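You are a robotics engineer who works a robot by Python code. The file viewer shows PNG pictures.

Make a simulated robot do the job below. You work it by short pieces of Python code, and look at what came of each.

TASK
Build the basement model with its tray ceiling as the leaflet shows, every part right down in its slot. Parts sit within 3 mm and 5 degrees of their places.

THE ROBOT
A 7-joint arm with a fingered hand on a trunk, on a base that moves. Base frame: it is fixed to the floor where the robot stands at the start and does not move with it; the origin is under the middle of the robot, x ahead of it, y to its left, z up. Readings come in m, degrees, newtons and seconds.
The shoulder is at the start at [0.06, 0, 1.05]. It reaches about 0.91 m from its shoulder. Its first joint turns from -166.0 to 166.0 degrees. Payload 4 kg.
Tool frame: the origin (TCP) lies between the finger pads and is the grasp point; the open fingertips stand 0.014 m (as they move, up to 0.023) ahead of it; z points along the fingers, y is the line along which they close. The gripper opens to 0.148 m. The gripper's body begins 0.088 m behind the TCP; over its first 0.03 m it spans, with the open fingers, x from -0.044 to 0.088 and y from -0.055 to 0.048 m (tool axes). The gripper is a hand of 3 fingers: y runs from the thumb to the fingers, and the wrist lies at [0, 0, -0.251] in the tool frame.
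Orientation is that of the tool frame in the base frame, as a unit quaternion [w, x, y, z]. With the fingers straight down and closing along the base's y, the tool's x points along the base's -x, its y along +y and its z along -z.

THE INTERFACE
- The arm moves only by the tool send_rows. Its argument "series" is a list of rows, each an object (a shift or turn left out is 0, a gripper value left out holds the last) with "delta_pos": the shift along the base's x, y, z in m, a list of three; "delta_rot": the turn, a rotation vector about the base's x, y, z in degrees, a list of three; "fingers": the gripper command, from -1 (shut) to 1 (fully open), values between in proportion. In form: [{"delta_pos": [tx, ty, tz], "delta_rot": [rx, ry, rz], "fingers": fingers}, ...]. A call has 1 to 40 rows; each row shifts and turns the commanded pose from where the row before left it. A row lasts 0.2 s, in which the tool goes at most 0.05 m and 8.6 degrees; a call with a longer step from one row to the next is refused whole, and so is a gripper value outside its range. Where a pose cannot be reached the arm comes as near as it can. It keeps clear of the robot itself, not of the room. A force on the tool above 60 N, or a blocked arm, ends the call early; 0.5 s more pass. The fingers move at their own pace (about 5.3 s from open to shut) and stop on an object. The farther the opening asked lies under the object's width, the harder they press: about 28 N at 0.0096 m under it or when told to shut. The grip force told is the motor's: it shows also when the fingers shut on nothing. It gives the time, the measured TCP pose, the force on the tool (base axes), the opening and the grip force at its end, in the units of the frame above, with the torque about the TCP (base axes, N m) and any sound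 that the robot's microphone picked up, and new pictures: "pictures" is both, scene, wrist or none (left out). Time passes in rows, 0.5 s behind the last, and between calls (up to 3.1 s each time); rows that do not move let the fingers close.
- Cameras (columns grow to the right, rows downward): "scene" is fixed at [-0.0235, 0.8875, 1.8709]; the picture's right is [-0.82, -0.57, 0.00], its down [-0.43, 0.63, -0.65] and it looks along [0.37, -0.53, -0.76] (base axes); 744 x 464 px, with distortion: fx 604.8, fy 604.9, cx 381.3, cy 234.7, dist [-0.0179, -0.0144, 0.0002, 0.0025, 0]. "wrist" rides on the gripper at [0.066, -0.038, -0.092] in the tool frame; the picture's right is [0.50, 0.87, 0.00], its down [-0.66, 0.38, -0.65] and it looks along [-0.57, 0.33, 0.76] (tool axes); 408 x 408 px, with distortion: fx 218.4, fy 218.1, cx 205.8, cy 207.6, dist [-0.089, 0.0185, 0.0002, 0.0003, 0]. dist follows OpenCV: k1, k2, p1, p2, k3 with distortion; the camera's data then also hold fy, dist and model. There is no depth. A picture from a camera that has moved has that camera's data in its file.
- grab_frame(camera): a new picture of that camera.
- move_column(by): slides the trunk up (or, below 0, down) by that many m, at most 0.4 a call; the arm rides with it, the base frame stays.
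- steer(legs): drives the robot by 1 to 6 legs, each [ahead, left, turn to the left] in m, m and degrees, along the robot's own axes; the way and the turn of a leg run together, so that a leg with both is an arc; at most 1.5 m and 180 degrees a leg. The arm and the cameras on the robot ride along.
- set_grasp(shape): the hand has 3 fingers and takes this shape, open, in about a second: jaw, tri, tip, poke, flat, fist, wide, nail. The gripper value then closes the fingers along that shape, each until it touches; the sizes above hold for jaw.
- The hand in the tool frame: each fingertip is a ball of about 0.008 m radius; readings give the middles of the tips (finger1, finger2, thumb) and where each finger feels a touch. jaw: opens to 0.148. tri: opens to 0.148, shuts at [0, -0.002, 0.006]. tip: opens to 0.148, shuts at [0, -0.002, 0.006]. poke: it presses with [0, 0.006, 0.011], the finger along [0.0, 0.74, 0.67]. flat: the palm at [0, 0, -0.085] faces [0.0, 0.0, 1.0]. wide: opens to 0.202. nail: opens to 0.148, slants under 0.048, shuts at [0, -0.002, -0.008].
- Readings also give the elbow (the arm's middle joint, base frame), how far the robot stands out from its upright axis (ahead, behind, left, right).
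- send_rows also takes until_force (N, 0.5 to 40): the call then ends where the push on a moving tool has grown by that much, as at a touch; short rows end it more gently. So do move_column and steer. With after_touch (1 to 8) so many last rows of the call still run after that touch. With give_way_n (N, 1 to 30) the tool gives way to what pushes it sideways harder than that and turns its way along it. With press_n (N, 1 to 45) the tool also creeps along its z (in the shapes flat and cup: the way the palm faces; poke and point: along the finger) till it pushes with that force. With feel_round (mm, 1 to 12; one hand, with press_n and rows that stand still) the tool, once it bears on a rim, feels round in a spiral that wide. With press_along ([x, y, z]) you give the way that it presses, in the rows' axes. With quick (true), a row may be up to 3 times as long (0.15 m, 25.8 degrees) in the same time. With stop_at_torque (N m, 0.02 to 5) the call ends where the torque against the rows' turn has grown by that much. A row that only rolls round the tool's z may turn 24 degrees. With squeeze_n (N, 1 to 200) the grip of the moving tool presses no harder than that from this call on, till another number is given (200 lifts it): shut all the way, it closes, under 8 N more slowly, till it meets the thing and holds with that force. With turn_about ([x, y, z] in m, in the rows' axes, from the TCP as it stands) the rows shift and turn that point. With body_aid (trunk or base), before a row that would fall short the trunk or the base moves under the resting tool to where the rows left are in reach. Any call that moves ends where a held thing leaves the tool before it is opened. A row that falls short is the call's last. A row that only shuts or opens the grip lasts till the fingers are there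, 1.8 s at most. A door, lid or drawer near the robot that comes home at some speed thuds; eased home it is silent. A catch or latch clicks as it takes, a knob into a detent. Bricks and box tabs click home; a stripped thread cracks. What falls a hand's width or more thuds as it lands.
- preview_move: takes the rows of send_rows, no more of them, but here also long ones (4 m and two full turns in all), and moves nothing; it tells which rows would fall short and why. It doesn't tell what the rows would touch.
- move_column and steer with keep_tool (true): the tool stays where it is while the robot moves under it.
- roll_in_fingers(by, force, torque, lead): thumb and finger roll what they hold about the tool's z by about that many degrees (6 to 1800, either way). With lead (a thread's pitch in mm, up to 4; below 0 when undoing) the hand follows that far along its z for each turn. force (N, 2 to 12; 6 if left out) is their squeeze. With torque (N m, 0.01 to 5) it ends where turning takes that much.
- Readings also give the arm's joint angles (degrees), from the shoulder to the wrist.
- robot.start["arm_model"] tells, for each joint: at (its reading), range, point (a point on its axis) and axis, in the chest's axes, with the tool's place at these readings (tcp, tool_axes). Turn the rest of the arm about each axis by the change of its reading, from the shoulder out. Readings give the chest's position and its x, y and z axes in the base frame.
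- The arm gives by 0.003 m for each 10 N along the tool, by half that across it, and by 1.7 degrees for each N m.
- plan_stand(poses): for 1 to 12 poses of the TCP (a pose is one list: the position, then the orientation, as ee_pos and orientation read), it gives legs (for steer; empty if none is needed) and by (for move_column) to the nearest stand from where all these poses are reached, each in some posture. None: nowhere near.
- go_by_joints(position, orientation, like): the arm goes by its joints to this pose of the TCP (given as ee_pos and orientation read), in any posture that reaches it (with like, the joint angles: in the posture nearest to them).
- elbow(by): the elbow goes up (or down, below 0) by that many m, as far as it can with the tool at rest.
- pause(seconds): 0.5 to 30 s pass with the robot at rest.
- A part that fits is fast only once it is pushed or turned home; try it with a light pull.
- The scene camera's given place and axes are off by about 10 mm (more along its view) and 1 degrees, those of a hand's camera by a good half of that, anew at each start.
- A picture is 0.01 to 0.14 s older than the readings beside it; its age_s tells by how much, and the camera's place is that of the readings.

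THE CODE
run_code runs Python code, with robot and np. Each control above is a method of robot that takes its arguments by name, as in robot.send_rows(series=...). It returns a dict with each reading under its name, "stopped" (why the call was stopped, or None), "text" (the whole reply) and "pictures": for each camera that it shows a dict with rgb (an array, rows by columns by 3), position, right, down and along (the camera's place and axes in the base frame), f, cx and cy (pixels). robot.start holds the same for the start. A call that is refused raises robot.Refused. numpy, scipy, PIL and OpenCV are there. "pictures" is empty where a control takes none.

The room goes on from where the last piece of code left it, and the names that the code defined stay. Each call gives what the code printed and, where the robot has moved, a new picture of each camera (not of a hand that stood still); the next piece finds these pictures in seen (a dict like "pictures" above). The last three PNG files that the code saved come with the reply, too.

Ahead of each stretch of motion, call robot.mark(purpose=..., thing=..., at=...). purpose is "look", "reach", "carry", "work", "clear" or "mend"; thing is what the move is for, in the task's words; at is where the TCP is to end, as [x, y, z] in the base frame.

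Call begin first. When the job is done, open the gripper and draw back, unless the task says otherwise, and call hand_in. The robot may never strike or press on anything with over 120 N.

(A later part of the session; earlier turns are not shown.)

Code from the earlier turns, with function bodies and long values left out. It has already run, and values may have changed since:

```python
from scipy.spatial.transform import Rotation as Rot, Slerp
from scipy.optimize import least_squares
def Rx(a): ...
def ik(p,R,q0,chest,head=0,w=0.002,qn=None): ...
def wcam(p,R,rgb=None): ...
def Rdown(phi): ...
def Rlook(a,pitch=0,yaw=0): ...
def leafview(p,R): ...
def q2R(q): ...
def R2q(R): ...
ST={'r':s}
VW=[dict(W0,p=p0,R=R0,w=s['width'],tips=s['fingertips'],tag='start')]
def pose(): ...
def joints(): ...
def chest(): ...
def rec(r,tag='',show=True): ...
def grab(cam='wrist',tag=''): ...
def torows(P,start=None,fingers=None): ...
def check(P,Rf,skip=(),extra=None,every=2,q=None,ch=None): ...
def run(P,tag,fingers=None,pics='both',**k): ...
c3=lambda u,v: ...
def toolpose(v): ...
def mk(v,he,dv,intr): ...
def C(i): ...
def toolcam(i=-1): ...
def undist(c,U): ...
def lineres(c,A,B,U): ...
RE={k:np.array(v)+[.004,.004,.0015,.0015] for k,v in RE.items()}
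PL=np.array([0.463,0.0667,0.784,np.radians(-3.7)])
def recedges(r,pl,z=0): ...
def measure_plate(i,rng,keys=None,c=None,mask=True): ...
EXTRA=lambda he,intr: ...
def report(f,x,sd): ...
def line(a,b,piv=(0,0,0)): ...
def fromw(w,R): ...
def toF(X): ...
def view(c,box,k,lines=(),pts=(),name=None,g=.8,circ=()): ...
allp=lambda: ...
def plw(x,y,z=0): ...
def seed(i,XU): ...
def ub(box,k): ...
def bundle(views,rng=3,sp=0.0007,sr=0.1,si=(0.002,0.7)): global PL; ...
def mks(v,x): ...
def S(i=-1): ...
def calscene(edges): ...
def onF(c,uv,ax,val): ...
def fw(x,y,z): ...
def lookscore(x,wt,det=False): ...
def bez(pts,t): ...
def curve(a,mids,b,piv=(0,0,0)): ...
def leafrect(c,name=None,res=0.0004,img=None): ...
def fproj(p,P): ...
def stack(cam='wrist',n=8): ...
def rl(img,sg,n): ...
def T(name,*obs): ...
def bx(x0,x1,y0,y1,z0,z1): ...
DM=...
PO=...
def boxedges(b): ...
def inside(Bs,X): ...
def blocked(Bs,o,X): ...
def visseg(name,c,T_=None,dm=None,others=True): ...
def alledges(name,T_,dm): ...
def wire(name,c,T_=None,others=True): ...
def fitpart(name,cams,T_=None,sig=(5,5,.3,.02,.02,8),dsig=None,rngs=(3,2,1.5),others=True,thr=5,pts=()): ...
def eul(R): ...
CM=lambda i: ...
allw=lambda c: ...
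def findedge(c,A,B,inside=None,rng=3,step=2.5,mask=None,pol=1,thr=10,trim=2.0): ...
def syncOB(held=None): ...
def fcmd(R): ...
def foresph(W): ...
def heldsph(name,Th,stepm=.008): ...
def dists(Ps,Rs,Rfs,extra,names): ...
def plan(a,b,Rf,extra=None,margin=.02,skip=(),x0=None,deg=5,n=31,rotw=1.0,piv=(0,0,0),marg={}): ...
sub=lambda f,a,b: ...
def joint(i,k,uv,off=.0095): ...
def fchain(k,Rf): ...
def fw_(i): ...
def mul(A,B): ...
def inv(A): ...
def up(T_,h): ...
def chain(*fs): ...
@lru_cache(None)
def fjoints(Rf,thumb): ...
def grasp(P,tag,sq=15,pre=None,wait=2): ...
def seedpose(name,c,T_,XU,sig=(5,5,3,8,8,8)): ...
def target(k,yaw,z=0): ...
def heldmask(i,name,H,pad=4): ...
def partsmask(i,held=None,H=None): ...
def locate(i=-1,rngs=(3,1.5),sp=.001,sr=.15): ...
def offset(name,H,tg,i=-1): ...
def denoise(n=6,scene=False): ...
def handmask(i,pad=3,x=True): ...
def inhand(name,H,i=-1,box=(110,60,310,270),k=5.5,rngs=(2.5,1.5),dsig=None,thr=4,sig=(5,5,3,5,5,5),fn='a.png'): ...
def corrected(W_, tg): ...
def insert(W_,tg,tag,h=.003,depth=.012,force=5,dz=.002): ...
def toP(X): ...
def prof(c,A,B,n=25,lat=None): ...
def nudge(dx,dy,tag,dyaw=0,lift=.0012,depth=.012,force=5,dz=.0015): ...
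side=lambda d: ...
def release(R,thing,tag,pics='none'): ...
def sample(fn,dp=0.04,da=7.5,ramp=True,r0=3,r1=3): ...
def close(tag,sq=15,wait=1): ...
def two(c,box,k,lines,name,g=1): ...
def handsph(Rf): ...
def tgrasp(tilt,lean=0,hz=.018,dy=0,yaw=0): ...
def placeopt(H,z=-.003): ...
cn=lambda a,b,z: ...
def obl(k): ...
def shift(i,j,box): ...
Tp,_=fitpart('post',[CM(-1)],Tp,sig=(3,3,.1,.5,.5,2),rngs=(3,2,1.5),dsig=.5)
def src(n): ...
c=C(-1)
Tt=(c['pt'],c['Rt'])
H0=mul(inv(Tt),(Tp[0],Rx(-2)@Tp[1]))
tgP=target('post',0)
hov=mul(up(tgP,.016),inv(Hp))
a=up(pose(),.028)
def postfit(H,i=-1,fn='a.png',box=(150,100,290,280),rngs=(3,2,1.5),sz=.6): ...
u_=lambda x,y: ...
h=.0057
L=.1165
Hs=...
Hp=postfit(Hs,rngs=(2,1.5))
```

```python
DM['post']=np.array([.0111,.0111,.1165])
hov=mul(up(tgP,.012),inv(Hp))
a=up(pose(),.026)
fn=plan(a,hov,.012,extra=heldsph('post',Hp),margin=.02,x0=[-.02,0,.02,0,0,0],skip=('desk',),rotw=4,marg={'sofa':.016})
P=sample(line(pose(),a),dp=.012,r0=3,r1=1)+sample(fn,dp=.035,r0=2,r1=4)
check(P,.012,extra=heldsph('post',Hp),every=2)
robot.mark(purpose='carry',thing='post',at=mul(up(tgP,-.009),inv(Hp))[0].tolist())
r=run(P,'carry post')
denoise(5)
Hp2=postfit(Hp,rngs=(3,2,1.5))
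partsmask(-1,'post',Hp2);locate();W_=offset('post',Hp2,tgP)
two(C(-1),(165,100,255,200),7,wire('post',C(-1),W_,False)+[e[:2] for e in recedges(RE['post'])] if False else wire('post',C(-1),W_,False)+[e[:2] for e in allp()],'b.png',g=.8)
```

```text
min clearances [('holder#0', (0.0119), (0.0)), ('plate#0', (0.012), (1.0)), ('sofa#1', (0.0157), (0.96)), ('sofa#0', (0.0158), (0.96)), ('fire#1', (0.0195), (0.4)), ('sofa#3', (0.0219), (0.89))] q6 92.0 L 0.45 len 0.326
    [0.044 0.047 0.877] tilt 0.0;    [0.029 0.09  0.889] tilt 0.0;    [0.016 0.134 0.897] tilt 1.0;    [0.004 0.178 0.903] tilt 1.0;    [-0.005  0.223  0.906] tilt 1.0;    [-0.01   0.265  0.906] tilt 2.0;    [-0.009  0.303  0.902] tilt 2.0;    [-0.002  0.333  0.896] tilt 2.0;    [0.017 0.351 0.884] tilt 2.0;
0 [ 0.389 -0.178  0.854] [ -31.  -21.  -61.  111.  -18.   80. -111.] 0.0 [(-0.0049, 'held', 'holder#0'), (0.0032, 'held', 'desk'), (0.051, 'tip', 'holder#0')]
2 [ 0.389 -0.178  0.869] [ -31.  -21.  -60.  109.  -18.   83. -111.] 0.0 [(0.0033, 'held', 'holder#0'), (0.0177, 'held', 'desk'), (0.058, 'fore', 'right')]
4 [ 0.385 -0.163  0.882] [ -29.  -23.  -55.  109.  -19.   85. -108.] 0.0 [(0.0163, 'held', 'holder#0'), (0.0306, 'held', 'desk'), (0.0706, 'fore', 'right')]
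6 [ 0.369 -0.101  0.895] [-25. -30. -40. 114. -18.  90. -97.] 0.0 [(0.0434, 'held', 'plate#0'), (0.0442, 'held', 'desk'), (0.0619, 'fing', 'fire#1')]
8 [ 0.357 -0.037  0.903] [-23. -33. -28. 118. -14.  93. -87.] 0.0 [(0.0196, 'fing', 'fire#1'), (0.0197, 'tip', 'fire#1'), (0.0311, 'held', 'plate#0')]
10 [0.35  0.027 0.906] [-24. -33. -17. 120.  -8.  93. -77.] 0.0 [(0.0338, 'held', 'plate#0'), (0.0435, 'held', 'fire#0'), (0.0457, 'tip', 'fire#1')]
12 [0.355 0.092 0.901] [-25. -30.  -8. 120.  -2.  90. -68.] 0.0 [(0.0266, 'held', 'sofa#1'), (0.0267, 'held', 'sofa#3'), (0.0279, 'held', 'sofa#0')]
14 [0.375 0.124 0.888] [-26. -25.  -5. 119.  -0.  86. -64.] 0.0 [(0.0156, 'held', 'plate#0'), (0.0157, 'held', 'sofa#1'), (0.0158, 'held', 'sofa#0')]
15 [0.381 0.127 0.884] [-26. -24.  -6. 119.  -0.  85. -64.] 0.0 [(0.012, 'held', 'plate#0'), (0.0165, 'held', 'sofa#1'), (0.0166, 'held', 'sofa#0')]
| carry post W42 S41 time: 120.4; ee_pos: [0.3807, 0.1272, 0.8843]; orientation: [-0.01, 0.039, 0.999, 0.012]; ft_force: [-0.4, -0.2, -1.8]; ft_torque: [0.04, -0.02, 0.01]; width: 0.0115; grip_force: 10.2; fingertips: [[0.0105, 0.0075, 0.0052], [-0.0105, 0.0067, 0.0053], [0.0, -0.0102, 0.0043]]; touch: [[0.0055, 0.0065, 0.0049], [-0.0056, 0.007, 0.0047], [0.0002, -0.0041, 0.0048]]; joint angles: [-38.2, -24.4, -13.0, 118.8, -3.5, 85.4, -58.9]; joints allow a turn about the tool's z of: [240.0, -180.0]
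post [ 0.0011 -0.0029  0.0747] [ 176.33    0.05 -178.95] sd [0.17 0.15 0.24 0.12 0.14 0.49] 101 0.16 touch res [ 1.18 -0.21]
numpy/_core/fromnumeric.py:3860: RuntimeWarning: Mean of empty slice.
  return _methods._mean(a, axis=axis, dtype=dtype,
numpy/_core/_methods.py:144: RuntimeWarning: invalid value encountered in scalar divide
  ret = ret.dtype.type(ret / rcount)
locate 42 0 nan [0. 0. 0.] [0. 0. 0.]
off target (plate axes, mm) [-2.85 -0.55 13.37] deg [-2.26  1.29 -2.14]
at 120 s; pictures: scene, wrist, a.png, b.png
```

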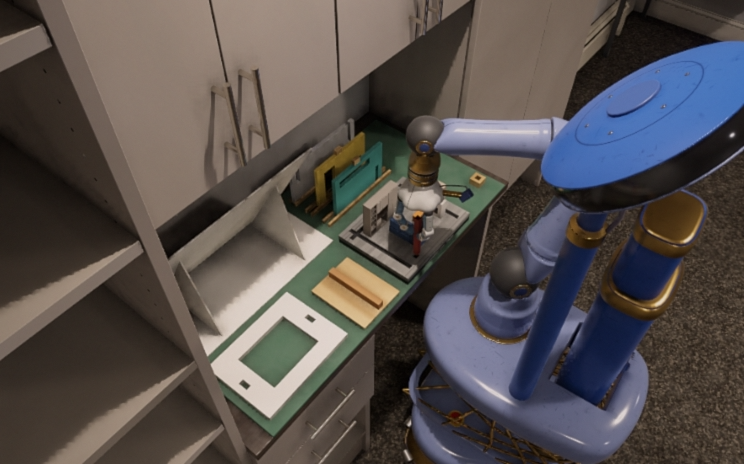

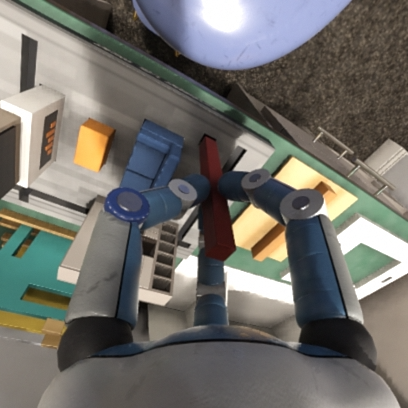

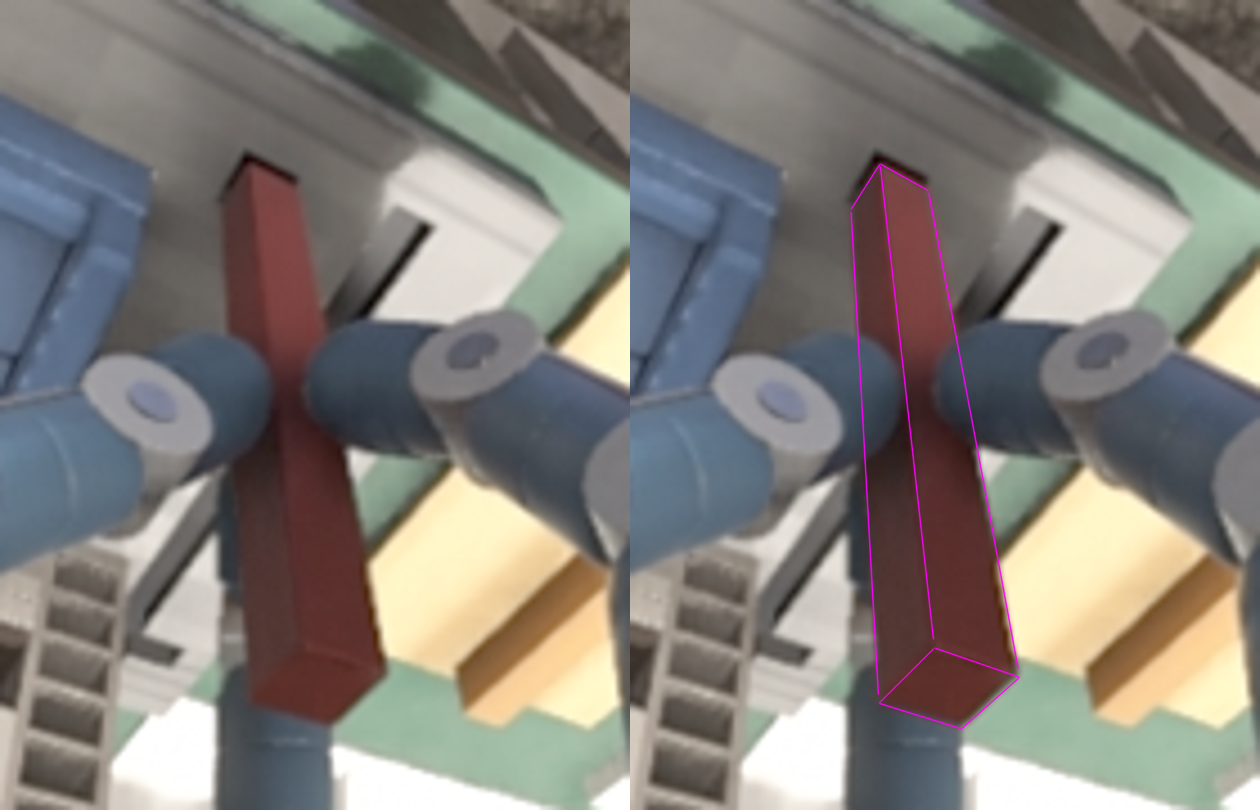

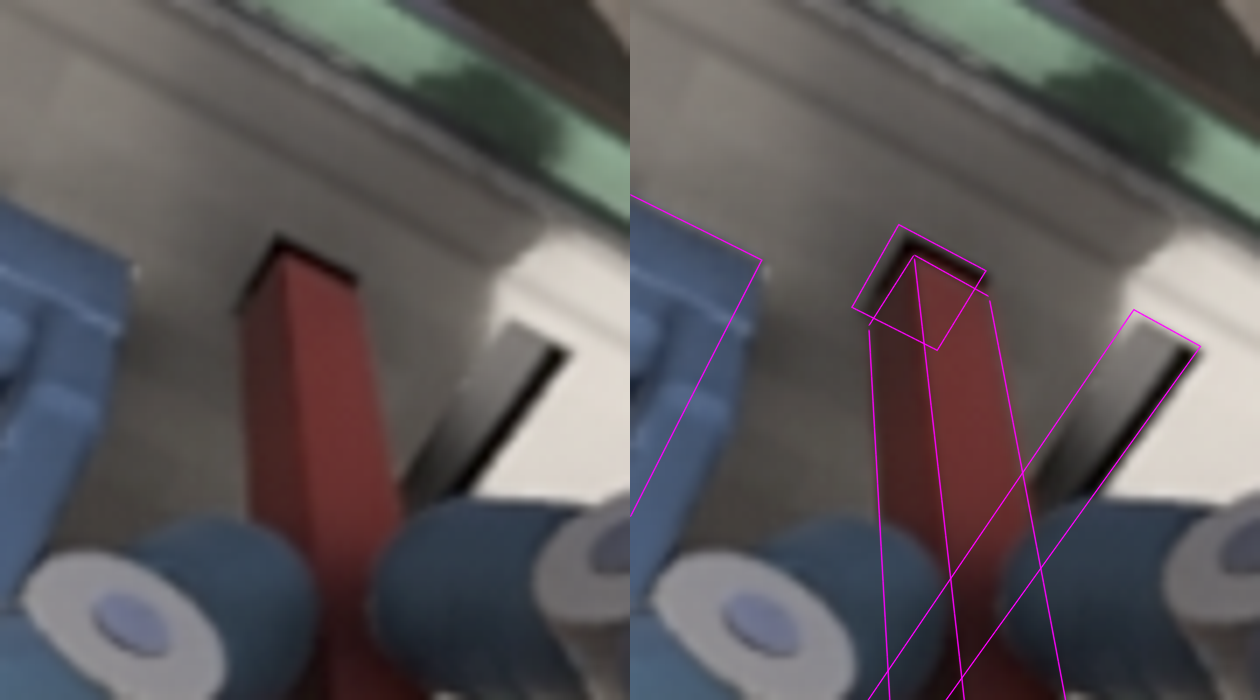

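```python
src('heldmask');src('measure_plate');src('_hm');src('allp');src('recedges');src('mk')
c=C(-1);Ti=inv((c['pt'],c['Rt']))
for k in PO: print(k,heldmask(-1,k,Hp2 if k=='post' else mul(Ti,PO[k]),3).astype(bool).mean())
print(handmask(-1).astype(bool).mean())
```

```text
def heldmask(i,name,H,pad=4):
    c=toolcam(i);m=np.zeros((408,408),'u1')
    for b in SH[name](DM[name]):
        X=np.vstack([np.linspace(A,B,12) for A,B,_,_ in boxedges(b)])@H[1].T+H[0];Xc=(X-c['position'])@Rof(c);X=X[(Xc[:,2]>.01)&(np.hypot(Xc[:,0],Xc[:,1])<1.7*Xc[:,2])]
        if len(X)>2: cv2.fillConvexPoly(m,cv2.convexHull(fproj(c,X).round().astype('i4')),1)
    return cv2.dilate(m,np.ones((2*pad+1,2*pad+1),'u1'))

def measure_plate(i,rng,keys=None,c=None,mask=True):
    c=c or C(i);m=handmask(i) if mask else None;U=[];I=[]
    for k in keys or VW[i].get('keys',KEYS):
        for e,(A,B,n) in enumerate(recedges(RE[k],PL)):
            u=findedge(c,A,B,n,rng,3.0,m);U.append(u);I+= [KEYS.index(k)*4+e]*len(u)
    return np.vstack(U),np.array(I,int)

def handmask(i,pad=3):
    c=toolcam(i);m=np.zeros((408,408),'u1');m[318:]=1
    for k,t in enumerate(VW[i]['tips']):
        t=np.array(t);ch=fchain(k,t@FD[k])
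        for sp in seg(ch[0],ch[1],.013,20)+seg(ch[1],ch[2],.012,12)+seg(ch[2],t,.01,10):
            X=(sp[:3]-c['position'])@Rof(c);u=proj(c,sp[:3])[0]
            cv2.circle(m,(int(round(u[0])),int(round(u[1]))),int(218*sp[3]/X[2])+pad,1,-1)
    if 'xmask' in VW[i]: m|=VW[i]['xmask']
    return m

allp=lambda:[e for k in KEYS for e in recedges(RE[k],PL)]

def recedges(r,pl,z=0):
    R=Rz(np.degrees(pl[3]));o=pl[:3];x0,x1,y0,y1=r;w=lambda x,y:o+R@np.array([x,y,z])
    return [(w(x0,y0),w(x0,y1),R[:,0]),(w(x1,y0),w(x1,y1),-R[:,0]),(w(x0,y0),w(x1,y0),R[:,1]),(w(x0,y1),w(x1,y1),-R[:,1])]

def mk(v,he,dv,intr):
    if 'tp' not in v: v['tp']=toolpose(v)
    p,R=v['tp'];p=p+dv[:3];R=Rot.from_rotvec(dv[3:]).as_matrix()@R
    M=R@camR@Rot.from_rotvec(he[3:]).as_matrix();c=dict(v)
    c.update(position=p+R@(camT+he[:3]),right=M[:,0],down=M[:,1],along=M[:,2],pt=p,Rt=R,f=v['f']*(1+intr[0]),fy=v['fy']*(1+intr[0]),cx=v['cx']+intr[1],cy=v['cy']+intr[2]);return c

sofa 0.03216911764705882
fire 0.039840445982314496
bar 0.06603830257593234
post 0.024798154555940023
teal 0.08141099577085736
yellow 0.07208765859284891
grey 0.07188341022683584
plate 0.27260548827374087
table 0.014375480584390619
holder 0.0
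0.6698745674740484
at 120 s; pictures: none, as the robot has not moved
```

```python
def partsmask(i,held=None,H=None):
    c=C(i);Ti=inv((c['pt'],c['Rt']));m=np.zeros((408,408),'u1')
    for k in PO:
        if k!='plate': m|=heldmask(i,k,H if k==held else mul(Ti,PO[k]),3)
    VW[i]['xmask']=m
partsmask(-1,'post',Hp2);locate()
for w,L in ((.0111,.1165),(.0114,.1165),(.0114,.118),(.0113,.119),(.0111,.118)):
    DM['post']=np.array([w,w,L]);Ht=postfit((Hp2[0]+[0,0,.0765-Hp2[0][2]],Hp2[1]),rngs=(2,1.5),sz=1);W_=offset('post',Ht,tgP)
view(C(-1),(0,0,408,300),3,[e[:2] for e in allp()],name='b.png')
two(S(-1),(390,195,450,275),10,wire('post',S(-1),W_,False)+[e[:2] for e in recedges(RE['post'],PL)],'c.png')
```

```text
locate 42 114 0.06 [-0.03 -1.08 -0.44] [-0.03  0.08  0.05]
post [ 0.0012 -0.0029  0.0746] [ 176.36    0.1  -178.97] sd [0.17 0.15 0.25 0.12 0.15 0.5 ] 99 0.15 touch res [ 1.28 -0.14]
off target (plate axes, mm) [-2.96 -1.7  13.05] deg [-2.26  1.33 -2.07]
post [ 0.0007 -0.0027  0.0754] [ 176.18   -0.14 -178.89] sd [0.16 0.14 0.24 0.11 0.13 0.46] 102 0.07 touch res [ 0.53 -0.7 ]
off target (plate axes, mm) [-2.51 -1.41 12.16] deg [-2.43  1.57 -2.14]
post [ 0.0003 -0.0024  0.0768] [ 176.46    0.21 -178.98] sd [0.16 0.14 0.24 0.11 0.13 0.46] 103 0.07 touch res [ 0.51 -0.72]
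off target (plate axes, mm) [-2.07 -1.11 10.84] deg [-2.16  1.21 -2.07]
post [ 0.0001 -0.0023  0.0773] [ 176.72    0.53 -179.03] sd [0.16 0.14 0.24 0.11 0.13 0.48] 102 0.09 touch res [ 0.78 -0.51]
off target (plate axes, mm) [-1.94 -1.03 10.3 ] deg [-1.91  0.88 -2.04]
post [ 0.0007 -0.0027  0.0758] [ 176.66    0.47 -179.02] sd [0.17 0.15 0.24 0.12 0.14 0.5 ] 100 0.13 touch res [ 1.3  -0.12]
off target (plate axes, mm) [-2.53 -1.42 11.8 ] deg [-1.96  0.94 -2.04]
at 120 s; pictures: a.png, b.png, c.png
```

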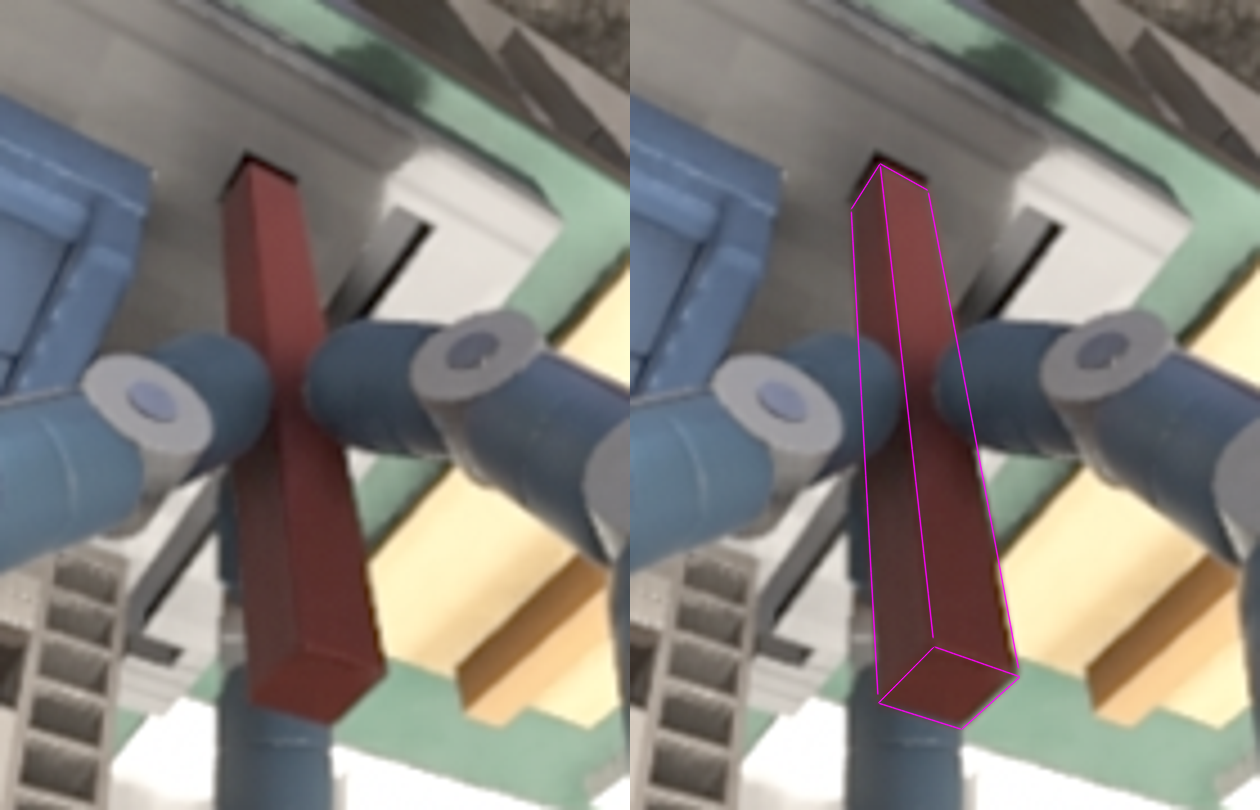

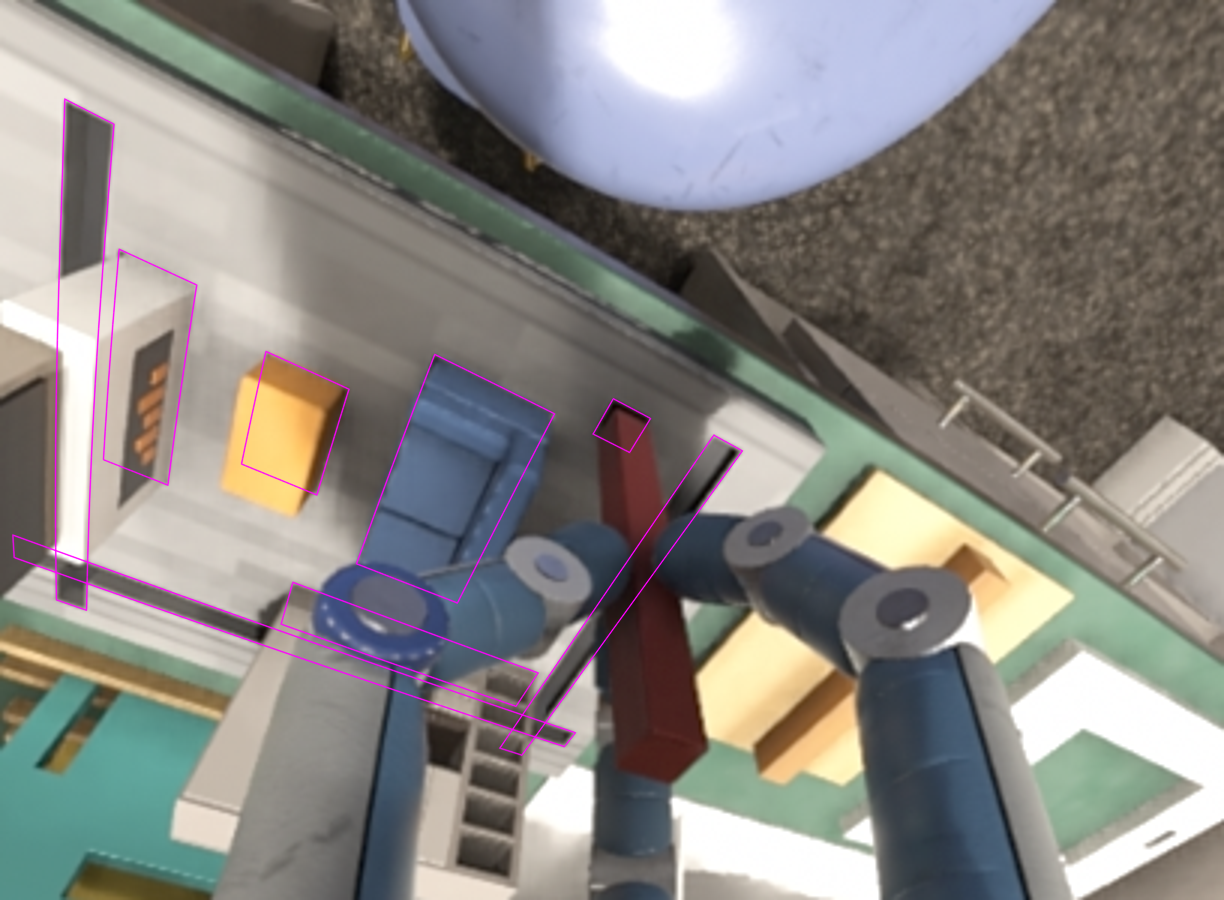

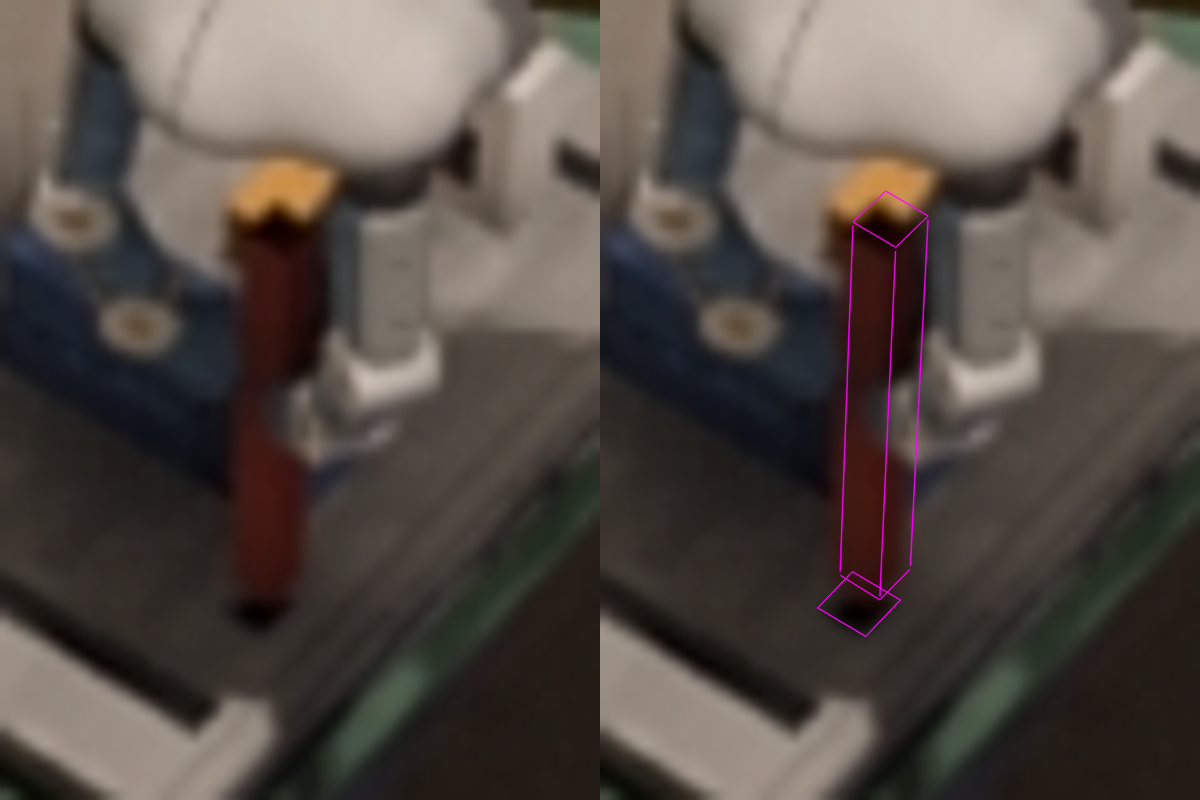

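```python
DM['post']=np.array([.0114,.0114,.118]);Hp=postfit((Hp2[0]+[0,0,.0765-Hp2[0][2]],Hp2[1]),rngs=(2,1.5),sz=1);W_=offset('post',Hp,tgP)
a=corrected(W_,up(tgP,.003))
r=run(sample(line(pose(),a),dp=.003,da=1.5,ramp=False),'lower post',until_force=5)
denoise(5)
Hp=postfit(Hp,rngs=(2.5,1.5),sz=.5)
partsmask(-1,'post',Hp);locate();W_=offset('post',Hp,tgP)
two(C(-1),(180,115,240,175),10,wire('post',C(-1),W_,False)+[e[:2] for e in allp()],'b.png',g=.7)
```

```text
post [ 0.0003 -0.0024  0.0768] [ 176.46    0.21 -178.98] sd [0.16 0.14 0.24 0.11 0.13 0.46] 103 0.07 touch res [ 0.51 -0.72]
off target (plate axes, mm) [-2.07 -1.11 10.84] deg [-2.16  1.21 -2.07]
| lower post W43 S42 time: 121.5; ee_pos: [0.3802, 0.1261, 0.8766]; orientation: [0.002, 0.02, 0.999, 0.033]; ft_force: [0.2, 0.0, 1.1]; ft_torque: [0.0, 0.0, -0.01]; width: 0.011; grip_force: 9.7; fingertips: [[0.0105, 0.0075, 0.0052], [-0.0105, 0.0067, 0.0053], [0.0, -0.0102, 0.0043]]; touch: [[0.006, 0.0064, 0.0047], [-0.0054, 0.0064, 0.0053], [0.0005, -0.0029, 0.0044]]; joint angles: [-38.5, -26.4, -14.4, 121.4, -3.1, 82.3, -61.8]; joints allow a turn about the tool's z of: [230.0, -180.0]
post [ 0.0004 -0.0021  0.077 ] [ 176.63   -0.07 -179.31] sd [0.16 0.13 0.22 0.1  0.12 0.49] 104 0.1 touch res [-0.05 -0.44]
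locate 43 97 0.06 [ 0.96 -1.01 -0.2 ] [0.04 0.   0.02]
off target (plate axes, mm) [0.53 0.52 2.74] deg [ 0.42 -0.02  0.38]
at 122 s; pictures: scene, wrist, a.png, b.png
```

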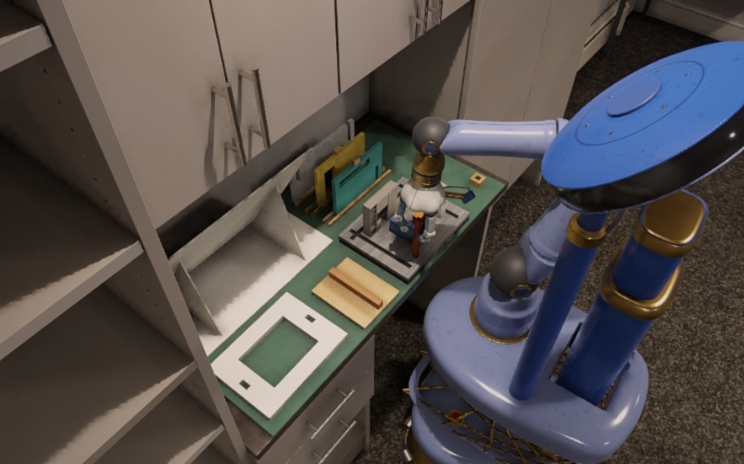

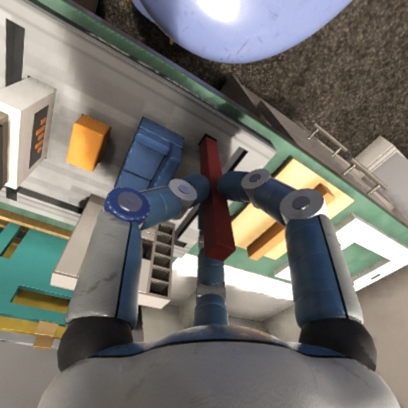

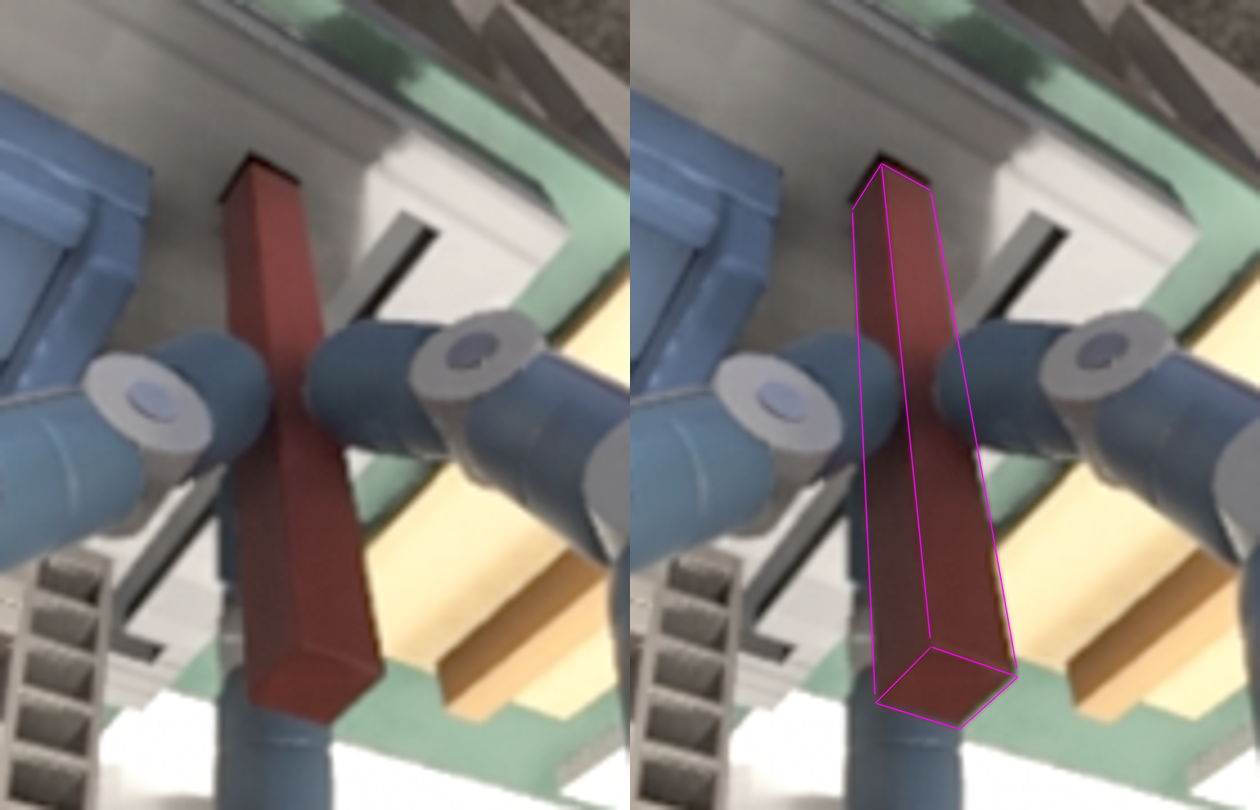

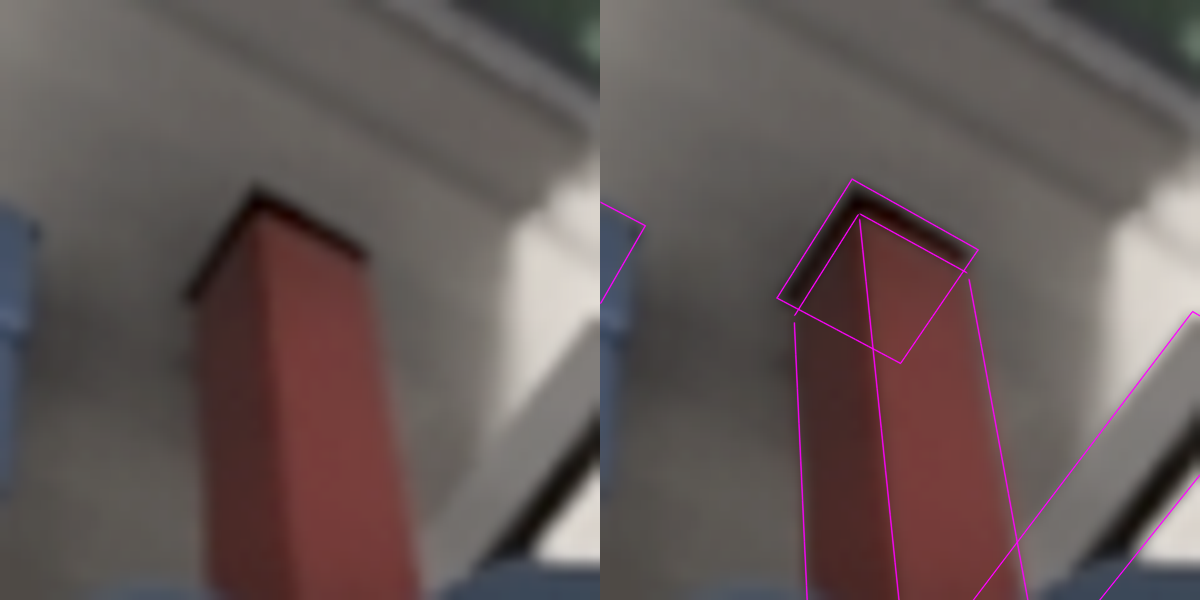

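```python
r=insert(W_,tgP,'insert post',h=.002,depth=.012,force=4,dz=.002)
denoise(4)
Hp=postfit(Hp,rngs=(2.5,1.5),sz=1)
partsmask(-1,'post',Hp);locate();W_=offset('post',Hp,tgP)
two(C(-1),(180,115,240,175),10,wire('post',C(-1),W_,False)+[e[:2] for e in allp()],'b.png',g=.7)
```

```text
| insert post W44 S43 time: 122.9; ee_pos: [0.3798, 0.1262, 0.8746]; orientation: [-0.001, 0.02, 0.999, 0.031]; ft_force: [0.9, -0.3, 2.4]; ft_torque: [-0.01, -0.02, 0.03]; width: 0.0104; grip_force: 10.1; fingertips: [[0.0105, 0.0075, 0.0052], [-0.0105, 0.0067, 0.0053], [0.0, -0.0102, 0.0043]]; touch: [[0.0059, 0.0071, 0.005], [-0.006, 0.0068, 0.0047], [0.0003, -0.0035, 0.0055]]; joint angles: [-38.5, -26.3, -14.3, 121.7, -3.1, 82.3, -61.7]; joints allow a turn about the tool's z of: [220.0, -180.0]; stopped in row 4: the force on the tool changed by as much as was asked; the commanded pose now lies on the row's line, as far along as the tool got
sunk below rim (mm) -0.7
post [ 0.0006 -0.0002  0.0769] [ 178.37   -0.11 -177.72] sd [0.18 0.14 0.26 0.11 0.13 0.43] 106 0.12 touch res [ 0.44 -0.1 ]
locate 44 98 0.07 [-0.09 -0.94 -1.27] [-0.03  0.09  0.06]
off target (plate axes, mm) [-1.49  2.08  0.56] deg [ 1.85  0.49 -1.22]
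at 123 s; pictures: scene, wrist, a.png, b.png
```

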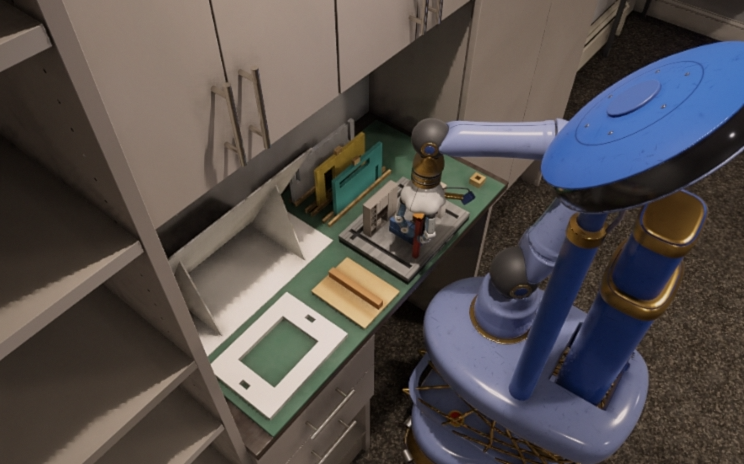

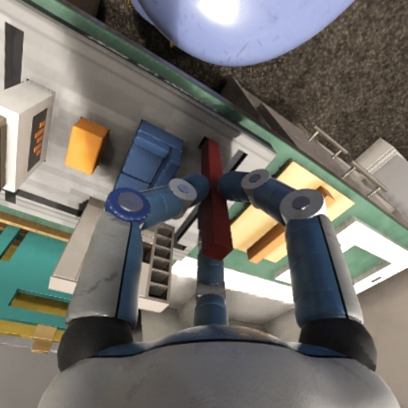

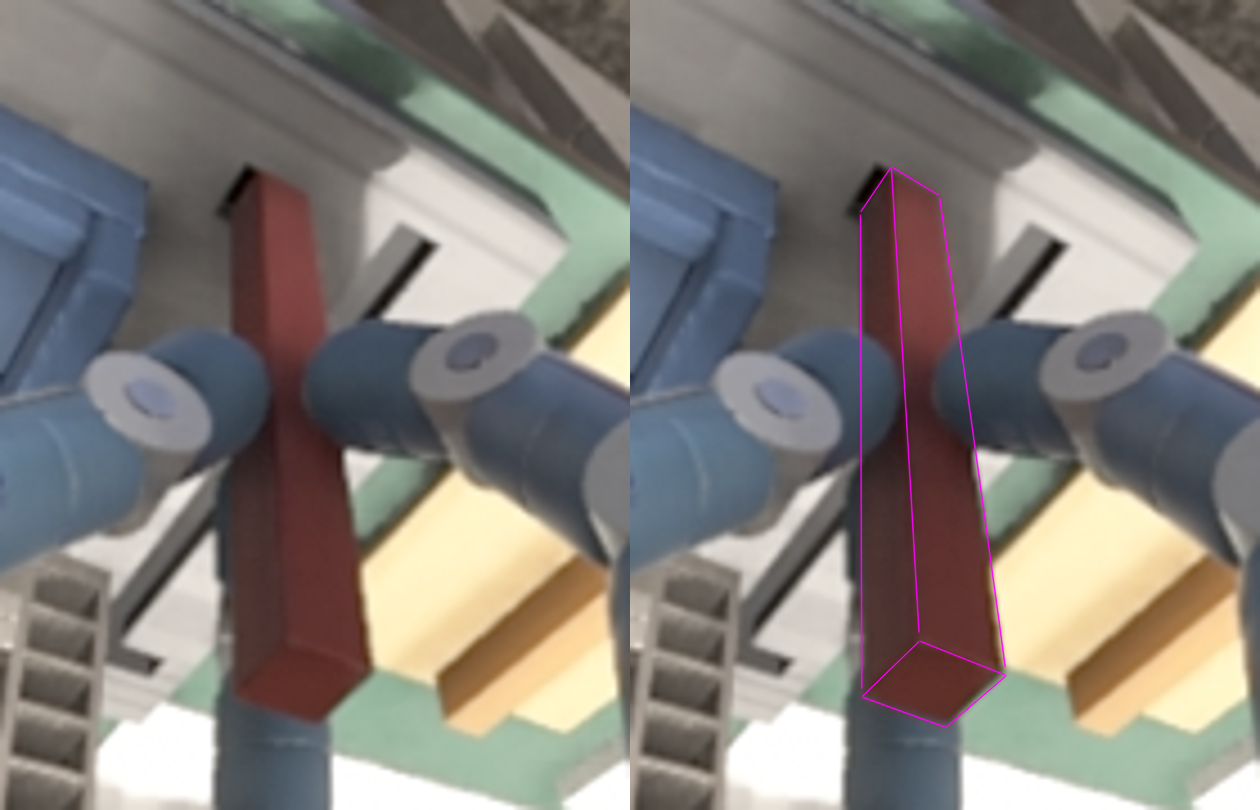

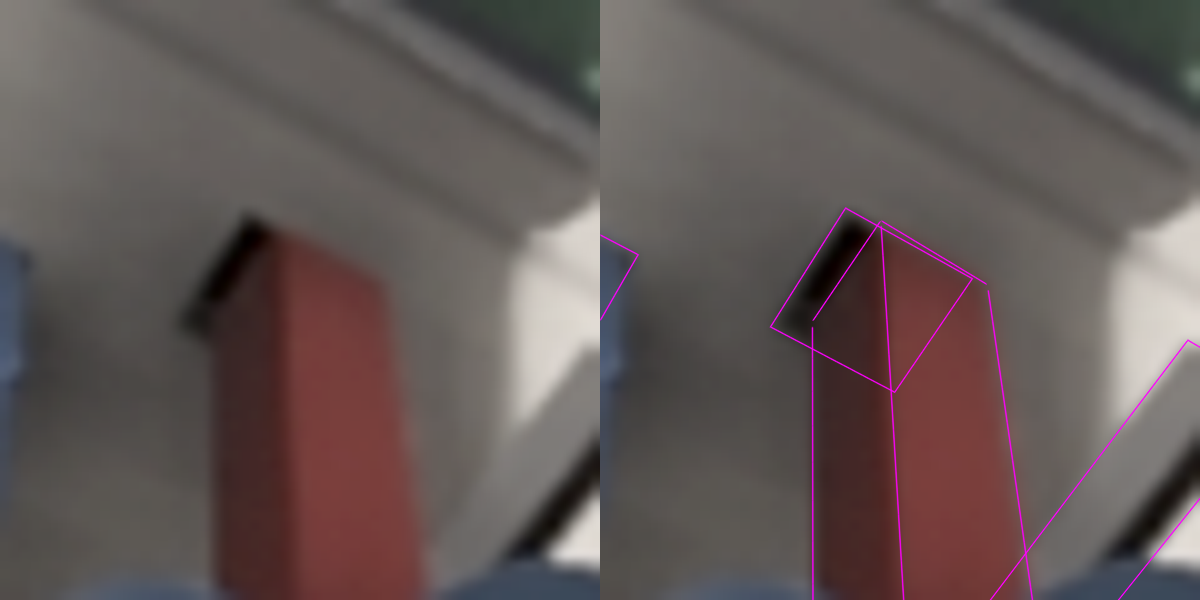

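```python
r=nudge(1.1,-2.0,'nudge post',dyaw=1.0,lift=.0012,depth=.012,force=4,dz=.0015)
denoise(4)
Hp=postfit(Hp,rngs=(2.5,1.5),sz=1)
partsmask(-1,'post',Hp);locate();W_=offset('post',Hp,tgP)
two(C(-1),(180,115,240,175),10,wire('post',C(-1),W_,False)+[e[:2] for e in allp()],'b.png',g=.7)
```

```text
| nudge post W45 S44 time: 125.8; ee_pos: [0.3811, 0.1244, 0.8643]; orientation: [-0.002, 0.015, 0.999, 0.031]; ft_force: [0.5, 0.6, 2.7]; ft_torque: [0.02, -0.05, 0.0]; width: 0.0115; grip_force: 10.3; fingertips: [[0.0105, 0.0075, 0.0052], [-0.0105, 0.0067, 0.0053], [0.0, -0.0102, 0.0043]]; touch: [[0.0063, 0.0071, 0.0044], [-0.0069, 0.0071, 0.005], [0.0001, -0.004, 0.0052]]; joint angles: [-38.5, -26.1, -14.9, 123.4, -3.4, 80.6, -62.7]; joints allow a turn about the tool's z of: [230.0, -180.0]; stopped in row 11: the force on the tool changed by as much as was asked; the commanded pose now lies on the row's line, as far along as the tool got
went down (mm) 10.3
post [-0.0015  0.0011  0.0762] [ 179.05    1.15 -178.92] sd [0.17 0.14 0.27 0.11 0.14 0.51] 96 0.13 touch res [ 0.23 -0.74]
locate 45 102 0.05 [ 0.8  -1.44 -0.47] [ 0.07  0.03 -0.03]
off target (plate axes, mm) [ 2.    1.52 -8.61] deg [ 2.56 -0.85  0.45]
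at 126 s; pictures: scene, wrist, a.png, b.png
```

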